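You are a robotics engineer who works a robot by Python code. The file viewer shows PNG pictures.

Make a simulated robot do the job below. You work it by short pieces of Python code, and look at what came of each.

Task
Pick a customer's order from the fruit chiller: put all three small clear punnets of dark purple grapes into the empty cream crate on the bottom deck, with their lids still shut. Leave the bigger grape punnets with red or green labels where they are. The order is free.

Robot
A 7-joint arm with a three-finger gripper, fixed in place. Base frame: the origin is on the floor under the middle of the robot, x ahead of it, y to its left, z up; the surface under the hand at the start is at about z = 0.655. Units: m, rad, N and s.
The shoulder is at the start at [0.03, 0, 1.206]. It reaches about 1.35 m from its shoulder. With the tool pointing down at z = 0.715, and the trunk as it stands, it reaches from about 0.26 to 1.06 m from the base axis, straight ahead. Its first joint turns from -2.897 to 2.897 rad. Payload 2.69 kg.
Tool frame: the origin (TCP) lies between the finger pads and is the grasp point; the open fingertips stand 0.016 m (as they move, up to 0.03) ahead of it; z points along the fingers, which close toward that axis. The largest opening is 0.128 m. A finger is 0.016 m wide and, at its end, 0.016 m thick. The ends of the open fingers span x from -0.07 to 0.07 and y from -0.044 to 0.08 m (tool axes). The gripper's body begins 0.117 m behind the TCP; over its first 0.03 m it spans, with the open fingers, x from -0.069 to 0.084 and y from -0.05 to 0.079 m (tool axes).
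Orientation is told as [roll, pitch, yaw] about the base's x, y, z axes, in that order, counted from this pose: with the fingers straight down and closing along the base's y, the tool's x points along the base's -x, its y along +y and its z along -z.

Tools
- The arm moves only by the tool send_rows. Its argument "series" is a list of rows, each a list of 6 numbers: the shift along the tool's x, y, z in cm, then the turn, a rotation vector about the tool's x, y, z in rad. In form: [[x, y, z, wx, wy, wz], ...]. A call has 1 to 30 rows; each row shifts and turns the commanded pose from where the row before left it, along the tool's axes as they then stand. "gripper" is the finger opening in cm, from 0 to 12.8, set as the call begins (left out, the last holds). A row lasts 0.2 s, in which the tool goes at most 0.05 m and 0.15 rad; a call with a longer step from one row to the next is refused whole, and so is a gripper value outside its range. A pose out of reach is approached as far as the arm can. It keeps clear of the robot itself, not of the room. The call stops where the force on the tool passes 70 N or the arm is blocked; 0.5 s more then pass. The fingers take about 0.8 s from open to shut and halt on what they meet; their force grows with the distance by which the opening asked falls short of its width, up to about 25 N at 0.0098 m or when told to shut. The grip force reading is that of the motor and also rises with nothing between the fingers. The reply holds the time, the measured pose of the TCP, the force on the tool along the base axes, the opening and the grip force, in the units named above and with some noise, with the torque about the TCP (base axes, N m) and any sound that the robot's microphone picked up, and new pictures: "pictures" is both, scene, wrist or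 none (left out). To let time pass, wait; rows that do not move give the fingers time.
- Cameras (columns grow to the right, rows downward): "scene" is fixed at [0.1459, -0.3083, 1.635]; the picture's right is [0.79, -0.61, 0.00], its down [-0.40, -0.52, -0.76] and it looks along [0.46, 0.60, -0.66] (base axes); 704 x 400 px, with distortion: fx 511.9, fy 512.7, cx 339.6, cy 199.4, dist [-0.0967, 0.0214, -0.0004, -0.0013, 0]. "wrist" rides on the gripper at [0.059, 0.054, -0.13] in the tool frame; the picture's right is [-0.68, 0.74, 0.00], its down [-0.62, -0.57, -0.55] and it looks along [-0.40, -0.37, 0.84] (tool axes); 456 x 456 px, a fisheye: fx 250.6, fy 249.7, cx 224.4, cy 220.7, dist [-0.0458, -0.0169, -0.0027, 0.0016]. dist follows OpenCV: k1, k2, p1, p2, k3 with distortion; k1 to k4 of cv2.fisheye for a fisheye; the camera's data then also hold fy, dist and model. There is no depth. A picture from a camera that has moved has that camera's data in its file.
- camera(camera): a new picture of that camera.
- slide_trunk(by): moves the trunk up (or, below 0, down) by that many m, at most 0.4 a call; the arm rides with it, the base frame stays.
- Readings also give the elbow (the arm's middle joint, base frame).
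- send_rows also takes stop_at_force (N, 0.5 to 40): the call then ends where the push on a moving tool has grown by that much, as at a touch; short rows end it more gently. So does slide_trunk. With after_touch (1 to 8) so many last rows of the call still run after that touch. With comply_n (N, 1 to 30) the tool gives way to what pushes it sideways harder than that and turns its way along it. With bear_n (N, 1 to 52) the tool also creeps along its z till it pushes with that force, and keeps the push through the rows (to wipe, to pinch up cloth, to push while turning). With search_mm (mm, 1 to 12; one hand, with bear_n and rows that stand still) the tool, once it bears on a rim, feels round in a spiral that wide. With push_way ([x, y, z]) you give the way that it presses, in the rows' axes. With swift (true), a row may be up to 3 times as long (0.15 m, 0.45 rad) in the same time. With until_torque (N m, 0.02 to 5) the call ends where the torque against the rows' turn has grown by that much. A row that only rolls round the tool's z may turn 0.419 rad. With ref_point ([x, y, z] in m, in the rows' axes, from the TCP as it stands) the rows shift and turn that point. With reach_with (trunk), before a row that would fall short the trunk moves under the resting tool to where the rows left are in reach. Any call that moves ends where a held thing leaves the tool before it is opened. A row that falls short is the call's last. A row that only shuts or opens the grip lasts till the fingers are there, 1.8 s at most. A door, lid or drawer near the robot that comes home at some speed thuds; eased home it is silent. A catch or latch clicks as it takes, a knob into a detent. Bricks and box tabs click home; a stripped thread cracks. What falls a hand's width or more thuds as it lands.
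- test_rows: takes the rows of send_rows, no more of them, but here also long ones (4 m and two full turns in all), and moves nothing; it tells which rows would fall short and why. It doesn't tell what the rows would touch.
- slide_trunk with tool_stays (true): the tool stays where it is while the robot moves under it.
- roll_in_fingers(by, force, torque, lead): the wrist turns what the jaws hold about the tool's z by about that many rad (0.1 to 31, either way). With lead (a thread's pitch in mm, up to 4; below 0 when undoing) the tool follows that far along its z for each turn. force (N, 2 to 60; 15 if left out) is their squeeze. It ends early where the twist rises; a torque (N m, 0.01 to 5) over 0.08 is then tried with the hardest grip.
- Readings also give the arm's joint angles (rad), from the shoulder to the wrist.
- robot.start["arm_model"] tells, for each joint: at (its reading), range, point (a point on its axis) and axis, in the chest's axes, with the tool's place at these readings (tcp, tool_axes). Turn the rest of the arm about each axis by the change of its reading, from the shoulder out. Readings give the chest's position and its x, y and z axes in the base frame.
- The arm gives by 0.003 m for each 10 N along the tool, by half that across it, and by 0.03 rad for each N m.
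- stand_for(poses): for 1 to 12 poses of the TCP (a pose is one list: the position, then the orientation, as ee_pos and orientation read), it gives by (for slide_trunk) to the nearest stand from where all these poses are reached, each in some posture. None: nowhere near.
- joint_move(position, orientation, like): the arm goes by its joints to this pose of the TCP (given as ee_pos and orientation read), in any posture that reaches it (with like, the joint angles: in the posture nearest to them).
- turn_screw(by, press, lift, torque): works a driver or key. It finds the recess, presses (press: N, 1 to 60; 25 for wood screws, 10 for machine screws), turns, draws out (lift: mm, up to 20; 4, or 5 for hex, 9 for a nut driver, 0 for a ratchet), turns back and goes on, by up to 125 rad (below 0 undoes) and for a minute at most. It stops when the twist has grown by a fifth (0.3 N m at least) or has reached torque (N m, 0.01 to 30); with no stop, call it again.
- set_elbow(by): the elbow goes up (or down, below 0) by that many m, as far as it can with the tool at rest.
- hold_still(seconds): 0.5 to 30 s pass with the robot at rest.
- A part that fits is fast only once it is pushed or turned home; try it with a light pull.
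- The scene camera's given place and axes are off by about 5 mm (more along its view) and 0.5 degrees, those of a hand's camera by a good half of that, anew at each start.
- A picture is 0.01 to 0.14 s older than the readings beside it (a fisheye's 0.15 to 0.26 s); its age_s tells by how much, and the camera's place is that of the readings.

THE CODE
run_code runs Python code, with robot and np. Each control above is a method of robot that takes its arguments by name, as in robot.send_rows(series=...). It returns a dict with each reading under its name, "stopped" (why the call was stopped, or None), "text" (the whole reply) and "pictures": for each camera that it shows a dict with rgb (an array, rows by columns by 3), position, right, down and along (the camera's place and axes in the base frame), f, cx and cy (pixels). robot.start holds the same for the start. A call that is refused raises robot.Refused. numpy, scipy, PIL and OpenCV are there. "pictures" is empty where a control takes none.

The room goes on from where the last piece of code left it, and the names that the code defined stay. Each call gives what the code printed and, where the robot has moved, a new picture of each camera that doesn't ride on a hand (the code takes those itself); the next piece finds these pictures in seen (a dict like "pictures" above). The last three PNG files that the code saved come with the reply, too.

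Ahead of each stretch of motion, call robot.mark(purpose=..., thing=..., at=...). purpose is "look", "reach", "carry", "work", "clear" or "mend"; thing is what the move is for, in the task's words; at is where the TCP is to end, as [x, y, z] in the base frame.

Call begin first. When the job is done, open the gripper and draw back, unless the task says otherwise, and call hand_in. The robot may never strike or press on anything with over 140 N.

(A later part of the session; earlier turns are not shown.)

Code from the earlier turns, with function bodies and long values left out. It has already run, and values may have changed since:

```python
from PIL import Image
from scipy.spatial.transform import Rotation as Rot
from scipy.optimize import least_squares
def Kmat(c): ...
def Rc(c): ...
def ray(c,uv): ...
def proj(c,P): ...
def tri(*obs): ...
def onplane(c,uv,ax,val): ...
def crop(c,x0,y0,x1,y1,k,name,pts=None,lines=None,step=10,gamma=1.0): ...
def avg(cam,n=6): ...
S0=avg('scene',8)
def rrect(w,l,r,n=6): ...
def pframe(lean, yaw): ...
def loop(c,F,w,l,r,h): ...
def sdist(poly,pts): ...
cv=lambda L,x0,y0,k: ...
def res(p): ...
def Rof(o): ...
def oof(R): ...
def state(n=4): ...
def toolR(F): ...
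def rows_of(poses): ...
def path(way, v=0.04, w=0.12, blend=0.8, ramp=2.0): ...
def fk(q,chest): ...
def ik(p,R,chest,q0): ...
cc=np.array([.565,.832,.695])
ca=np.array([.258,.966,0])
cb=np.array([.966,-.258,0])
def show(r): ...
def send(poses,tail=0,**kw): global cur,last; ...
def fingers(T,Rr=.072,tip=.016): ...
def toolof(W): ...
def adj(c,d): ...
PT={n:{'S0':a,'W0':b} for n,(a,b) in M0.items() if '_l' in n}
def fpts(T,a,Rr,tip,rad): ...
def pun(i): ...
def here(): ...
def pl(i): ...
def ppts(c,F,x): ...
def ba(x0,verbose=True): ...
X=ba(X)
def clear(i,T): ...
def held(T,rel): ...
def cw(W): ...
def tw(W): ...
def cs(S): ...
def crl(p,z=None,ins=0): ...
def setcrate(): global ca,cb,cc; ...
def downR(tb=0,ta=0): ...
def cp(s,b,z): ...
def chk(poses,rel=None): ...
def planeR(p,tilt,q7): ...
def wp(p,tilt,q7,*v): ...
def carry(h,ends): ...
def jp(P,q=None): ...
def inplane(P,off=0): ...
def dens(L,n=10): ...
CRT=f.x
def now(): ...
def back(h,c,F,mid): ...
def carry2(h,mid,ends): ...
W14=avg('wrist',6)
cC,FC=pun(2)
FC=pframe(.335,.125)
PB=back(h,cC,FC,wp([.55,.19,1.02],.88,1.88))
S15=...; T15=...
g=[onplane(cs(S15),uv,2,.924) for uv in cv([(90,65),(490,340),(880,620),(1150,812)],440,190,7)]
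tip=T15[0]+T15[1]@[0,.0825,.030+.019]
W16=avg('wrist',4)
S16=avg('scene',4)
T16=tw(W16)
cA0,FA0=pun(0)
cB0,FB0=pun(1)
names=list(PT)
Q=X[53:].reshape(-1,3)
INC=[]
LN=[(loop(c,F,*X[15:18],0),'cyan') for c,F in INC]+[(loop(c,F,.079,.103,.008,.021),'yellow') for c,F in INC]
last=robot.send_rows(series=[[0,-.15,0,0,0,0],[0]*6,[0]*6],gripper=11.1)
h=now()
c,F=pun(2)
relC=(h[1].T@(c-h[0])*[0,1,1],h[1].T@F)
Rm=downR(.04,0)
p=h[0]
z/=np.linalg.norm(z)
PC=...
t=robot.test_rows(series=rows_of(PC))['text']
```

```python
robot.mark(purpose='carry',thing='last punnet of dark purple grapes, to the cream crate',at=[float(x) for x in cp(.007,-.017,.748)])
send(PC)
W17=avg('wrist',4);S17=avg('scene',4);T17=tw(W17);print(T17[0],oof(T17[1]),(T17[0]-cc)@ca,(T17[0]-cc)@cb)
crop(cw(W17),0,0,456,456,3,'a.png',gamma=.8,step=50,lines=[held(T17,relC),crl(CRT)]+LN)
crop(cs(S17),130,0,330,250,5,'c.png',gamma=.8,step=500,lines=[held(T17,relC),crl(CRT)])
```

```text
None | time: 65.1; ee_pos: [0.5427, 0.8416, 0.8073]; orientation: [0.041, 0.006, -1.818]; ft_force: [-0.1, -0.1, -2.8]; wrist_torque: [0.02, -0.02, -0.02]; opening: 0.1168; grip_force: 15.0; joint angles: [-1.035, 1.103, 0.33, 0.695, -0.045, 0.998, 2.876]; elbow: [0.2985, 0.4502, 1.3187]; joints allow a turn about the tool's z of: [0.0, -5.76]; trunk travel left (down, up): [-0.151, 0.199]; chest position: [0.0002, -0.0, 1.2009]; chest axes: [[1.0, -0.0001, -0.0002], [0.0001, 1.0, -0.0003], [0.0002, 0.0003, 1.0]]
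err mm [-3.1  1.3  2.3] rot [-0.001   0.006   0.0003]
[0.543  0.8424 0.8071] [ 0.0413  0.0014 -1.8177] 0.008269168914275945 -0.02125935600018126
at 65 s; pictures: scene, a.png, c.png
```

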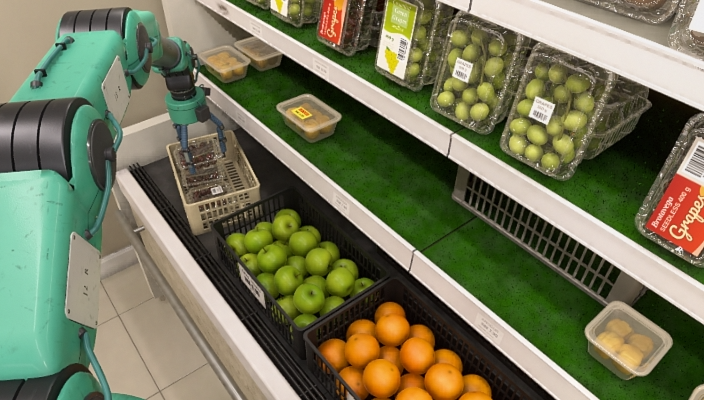

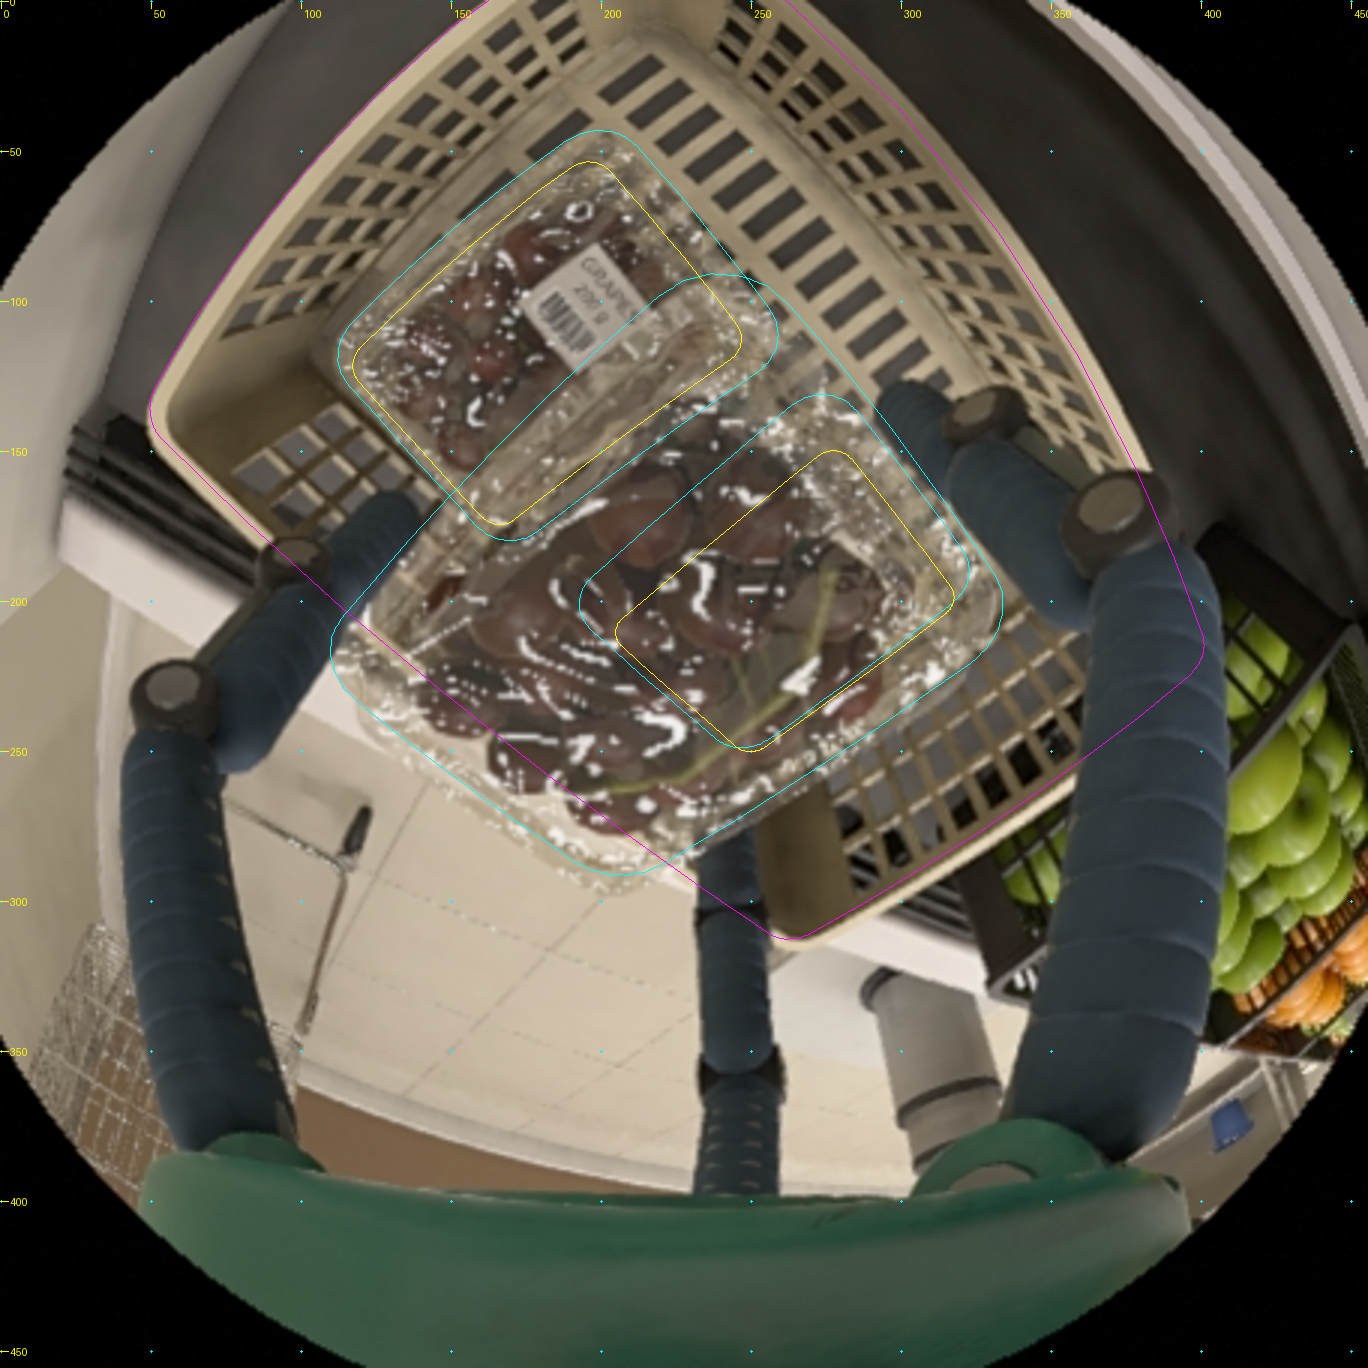

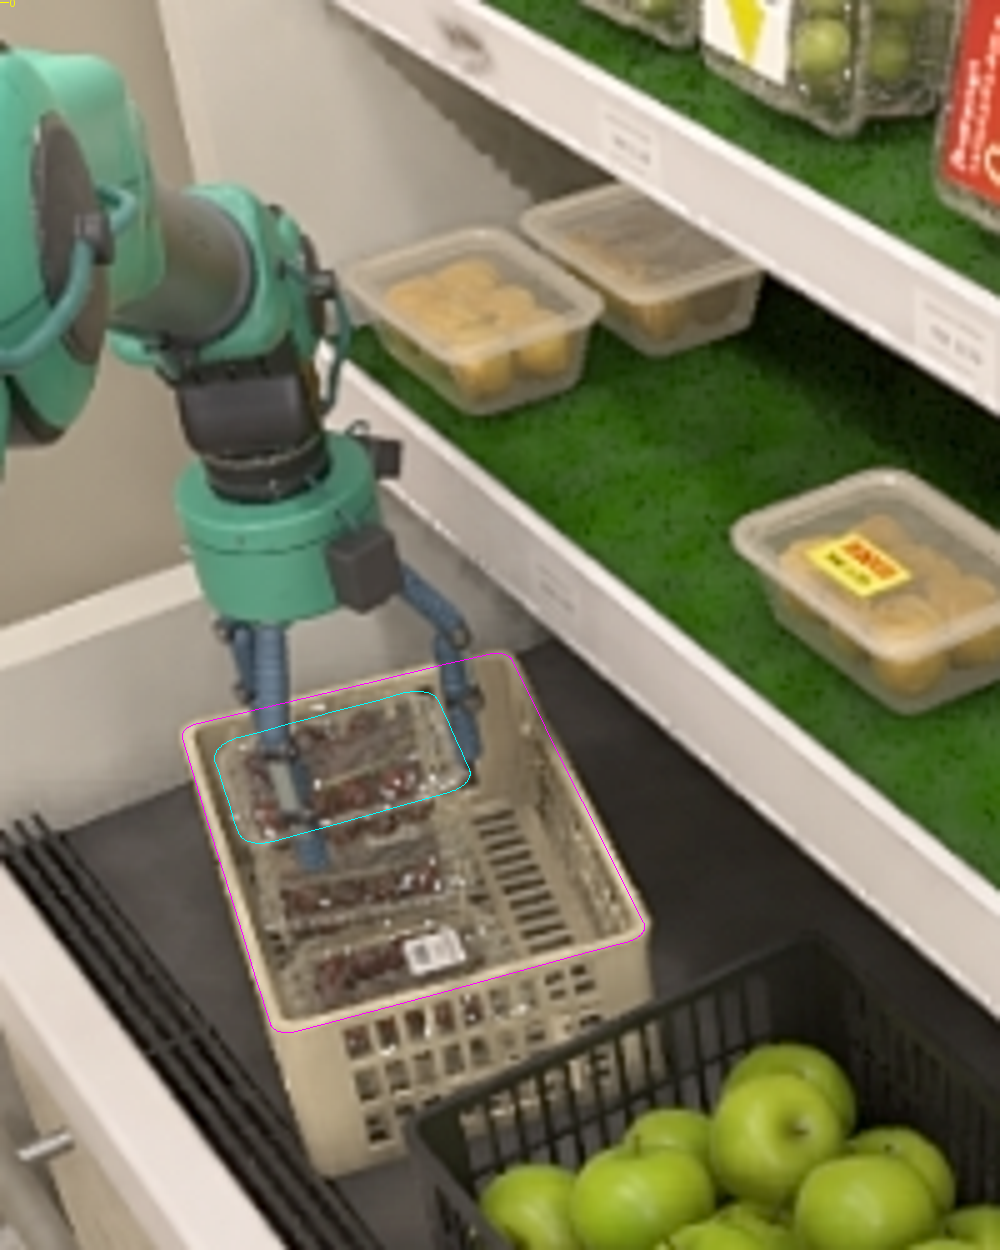

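```python
h=now()
PD=path([h,(cp(.007,-.017,.785),Rm),(cp(.007,-.017,.76),Rm)],v=.018,blend=.5);chk(PD,relC)
send(PD)
if not last['stopped'] and np.linalg.norm(np.array(last['ft_force'])-[0,0,-2.2])<2.5:
    PE=path([PD[-1],(cp(.007,-.017,.738),downR(.03,0))],v=.004,blend=.2);chk(PE,relC)
    send(PE,stop_at_force=2.5)
W18=avg('wrist',4);S18=avg('scene',4);T18=tw(W18);print(T18[0],oof(T18[1]),(T18[0]-cc)@ca,(T18[0]-cc)@cb)
crop(cw(W18),0,0,456,456,3,'a.png',gamma=.8,step=50,lines=[held(T18,relC),crl(CRT)]+LN)
crop(cs(S18),130,0,330,250,5,'c.png',gamma=.8,step=500,lines=[held(T18,relC),crl(CRT)])
```

```text
5 rows {'shelf1': (13.3, 'cam', 4), 'lip1': (15.3, 'cam', 4), 'front': (9.2, 'punnet', 3), 'back': (23.7, 'knuckle90', 4), 'far': (56.5, 'knuckle330', 4)}
None | time: 66.6; ee_pos: [0.5459, 0.8382, 0.7615]; orientation: [0.041, 0.004, -1.818]; ft_force: [-0.4, 0.6, -1.6]; wrist_torque: [-0.01, -0.05, 0.0]; opening: 0.1168; grip_force: 14.0; joint angles: [-1.03, 1.164, 0.33, 0.665, -0.047, 0.967, 2.873]; elbow: [0.3045, 0.4551, 1.287]; joints allow a turn about the tool's z of: [0.0, -5.76]; trunk travel left (down, up): [-0.147, 0.203]; chest position: [0.0003, 0.0001, 1.2009]; chest axes: [[1.0, -0.0001, -0.0002], [0.0001, 1.0, -0.0004], [0.0002, 0.0004, 1.0]]
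err mm [-0.9 -1.9  1.5] rot [-0.001   0.004   0.0002]
7 rows {'shelf1': (12.1, 'cam', 5), 'lip1': (14.1, 'cam', 5), 'front': (9.2, 'punnet', 6), 'back': (18.5, 'knuckle90', 6), 'far': (55.2, 'knuckle330', 3)}
stopped in row 6: the force on the tool changed by as much as was asked; the commanded pose now lies on the row's line, as far along as the tool got | time: 68.2; ee_pos: [0.5473, 0.8392, 0.7483]; orientation: [0.031, 0.005, -1.817]; ft_force: [-0.1, 0.5, -2.1]; wrist_torque: [-0.02, 0.0, 0.01]; opening: 0.1168; grip_force: 14.3; joint angles: [-1.026, 1.185, 0.325, 0.653, -0.035, 0.965, 2.864]; elbow: [0.3042, 0.4553, 1.2775]; joints allow a turn about the tool's z of: [0.0, -5.76]; trunk travel left (down, up): [-0.147, 0.203]; chest position: [0.0002, -0.0, 1.2009]; chest axes: [[1.0, -0.0001, -0.0001], [0.0001, 1.0, -0.0002], [0.0001, 0.0002, 1.0]]; stopped in row 6: the force on the tool changed by as much as was asked; the commanded pose now lies on the row's line, as far along as the tool got
err mm [ 0.5 -0.9 10.3] rot [-0.001   0.005  -0.0008]
[0.5463 0.8382 0.7484] [ 0.0327  0.0026 -1.8175] 0.005026960698125417 -0.016984856091141434
at 68 s; pictures: scene, a.png, c.png
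```

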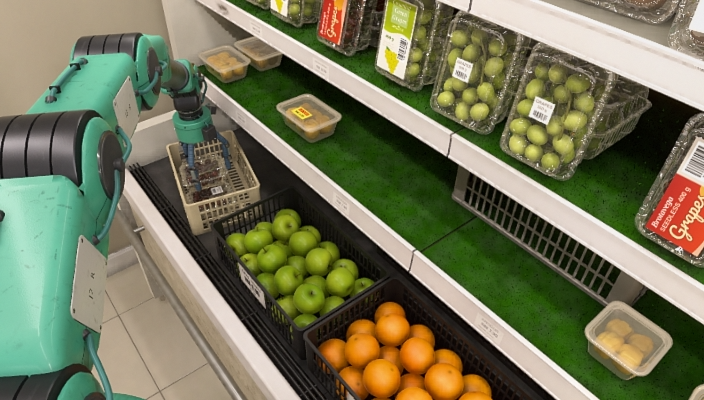

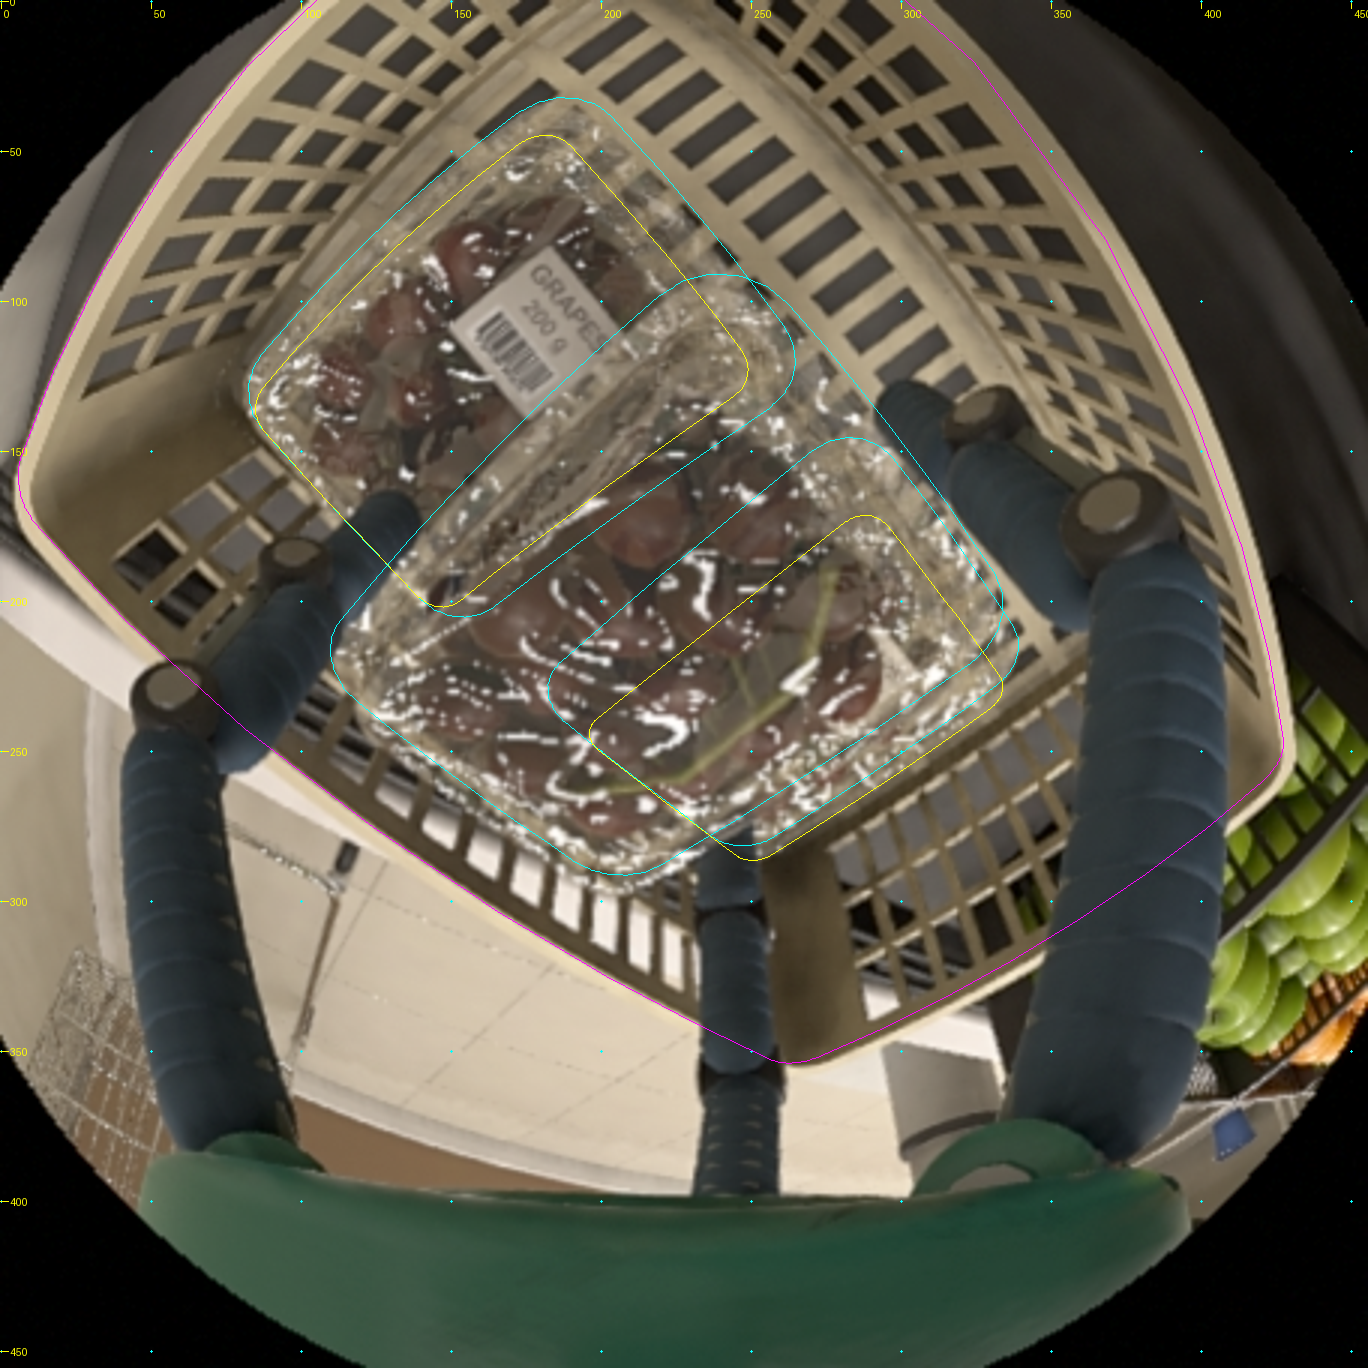

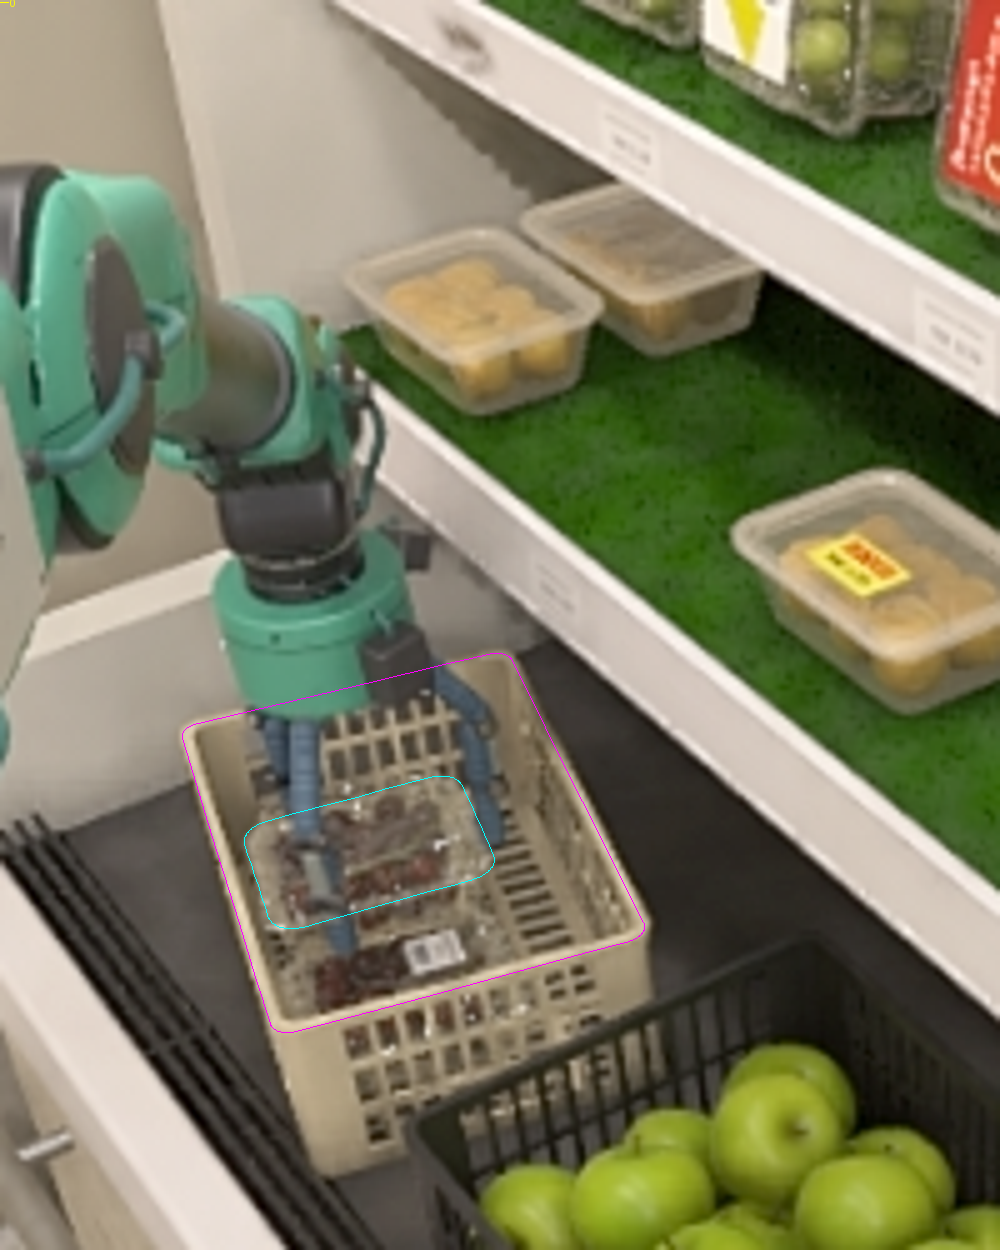

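```python
h=now();d=(h[0]+[0,0,-.0015]+.001*ca,h[1])
PU=[h,d,d,d]+path([d,(d[0]-.04*h[1][:,2],h[1],.018),(cp(-.005,-.04,.85),downR(.06,.03),.03),wp([.47,.75,.96],.12,2.8)],v=.04,blend=.6)[1:];chk(PU)
print(robot.test_rows(series=rows_of(PU))['text'])
robot.mark(purpose='clear',thing='last punnet, in the cream crate',at=[float(x) for x in PU[-1][0]])
send(PU,gripper=12.8)
W19=avg('wrist',6);S19=avg('scene',8)
crop(cw(W19),70,0,300,220,5,'a.png',gamma=.9,step=500,lines=[held(T18,relC)])
crop(cs(S19),150,115,290,245,8,'c.png',gamma=.8,step=500)
D=np.abs(S19['rgb'].astype(int)-S0['rgb']).max(2)
Image.fromarray(np.r_[S19['rgb'],np.repeat(np.clip(D*4,0,255).astype(np.uint8)[...,None],3,2)]).resize((1056,1200)).save('b.png')
```

```text
13 rows {'shelf1': (12.6, 'cam', 0), 'lip1': (14.6, 'cam', 0), 'front': (24.6, 'knuckle330', 3), 'back': (18.9, 'knuckle90', 3), 'far': (56.3, 'knuckle330', 3)}
every row is in reach
None | time: 71.3; ee_pos: [0.4703, 0.7512, 0.9618]; orientation: [0.038, 0.113, -1.76]; ft_force: [1.2, 0.4, -0.2]; wrist_torque: [-0.02, 0.02, -0.02]; opening: 0.1282; grip_force: 0.1; joint angles: [-1.038, 0.56, 0.522, 1.162, 0.003, 0.777, 2.801]; elbow: [0.2407, 0.3528, 1.5228]; joints allow a turn about the tool's z of: [0.175, -5.76]; trunk travel left (down, up): [-0.147, 0.203]; chest position: [0.0002, -0.0001, 1.2009]; chest axes: [[1.0, -0.0001, -0.0001], [0.0001, 1.0, -0.0002], [0.0001, 0.0002, 1.0]]
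err mm [0.3 1.2 1.8] rot [ 0.0021 -0.0001  0.0025]
at 71 s; pictures: scene, a.png, c.png, b.png
```

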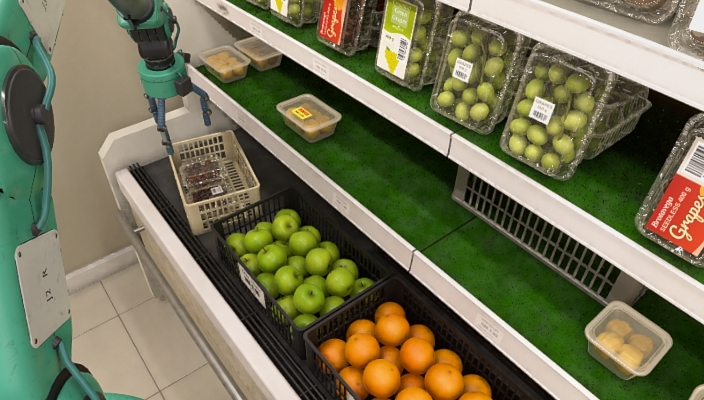

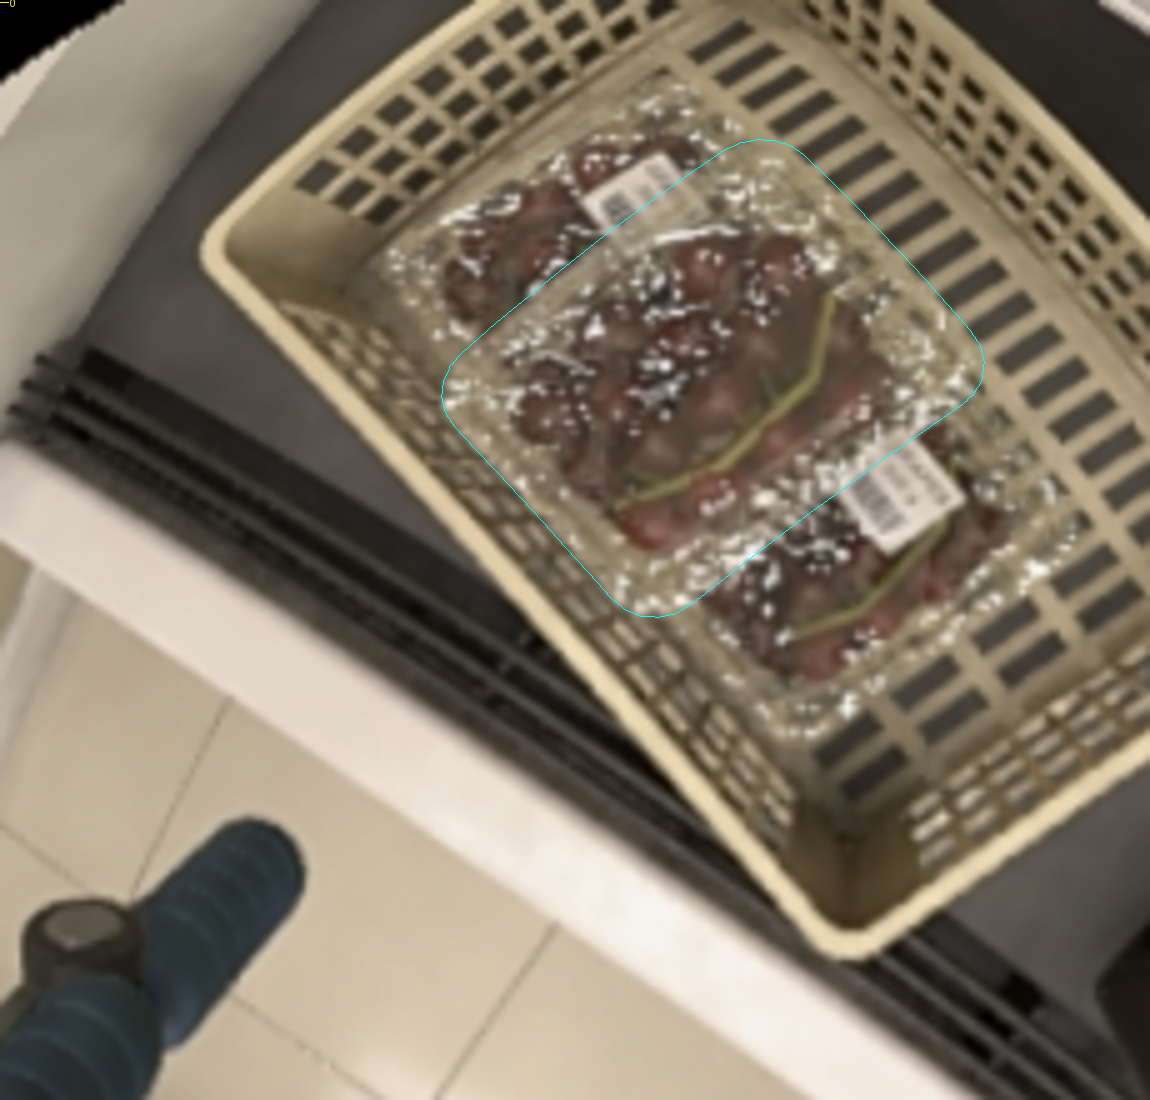

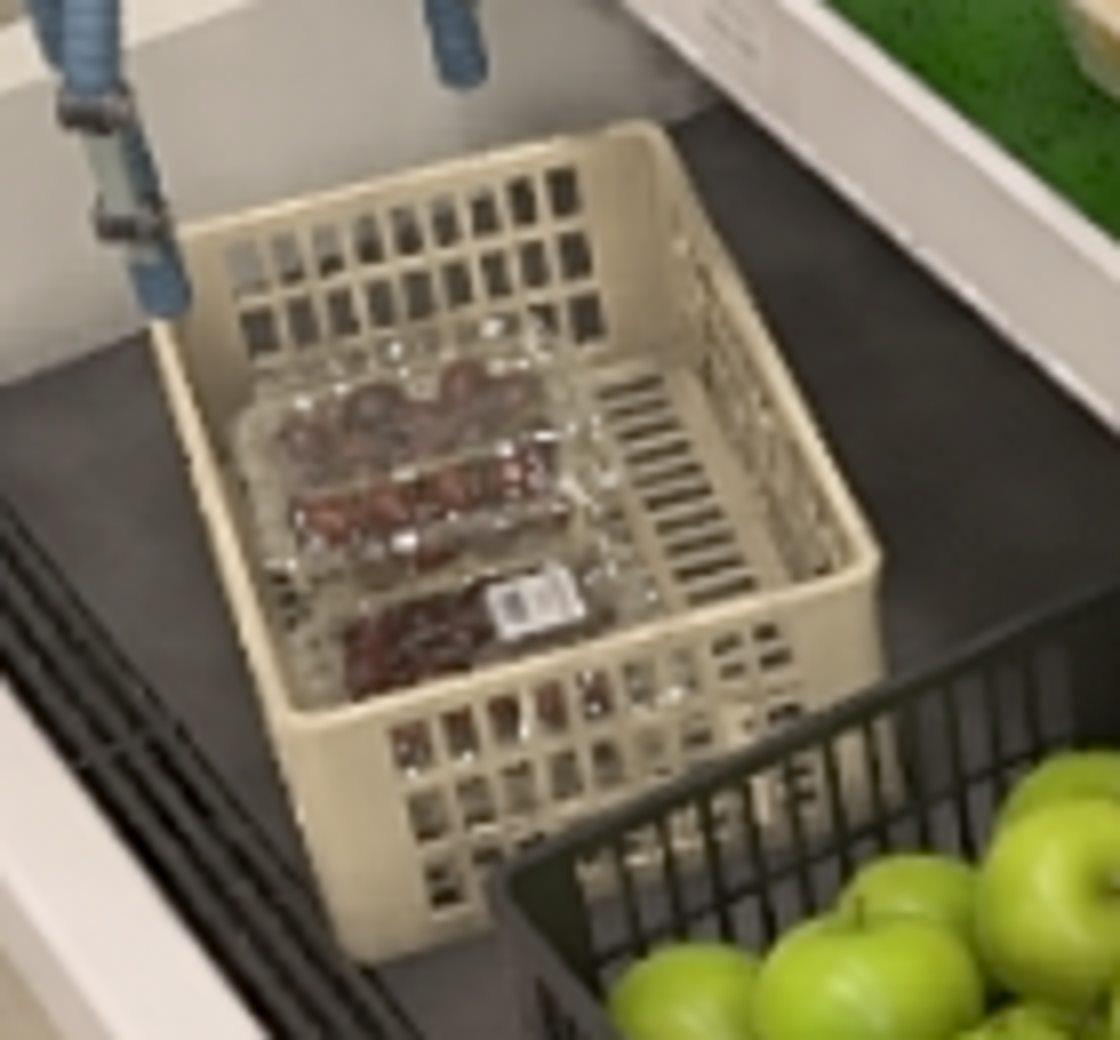

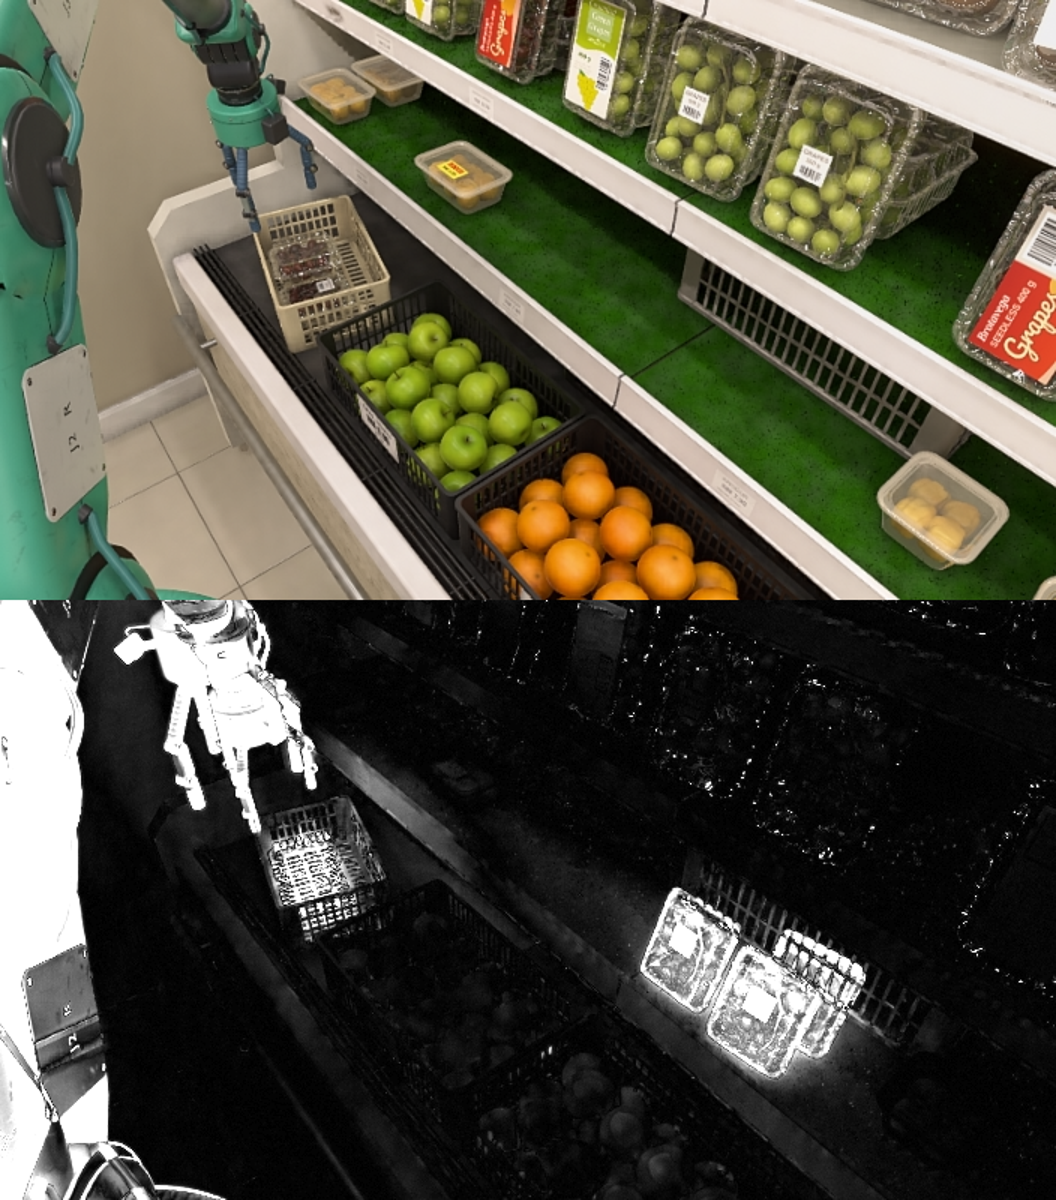

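Request:
hand_in()

```text
Handed in.
```

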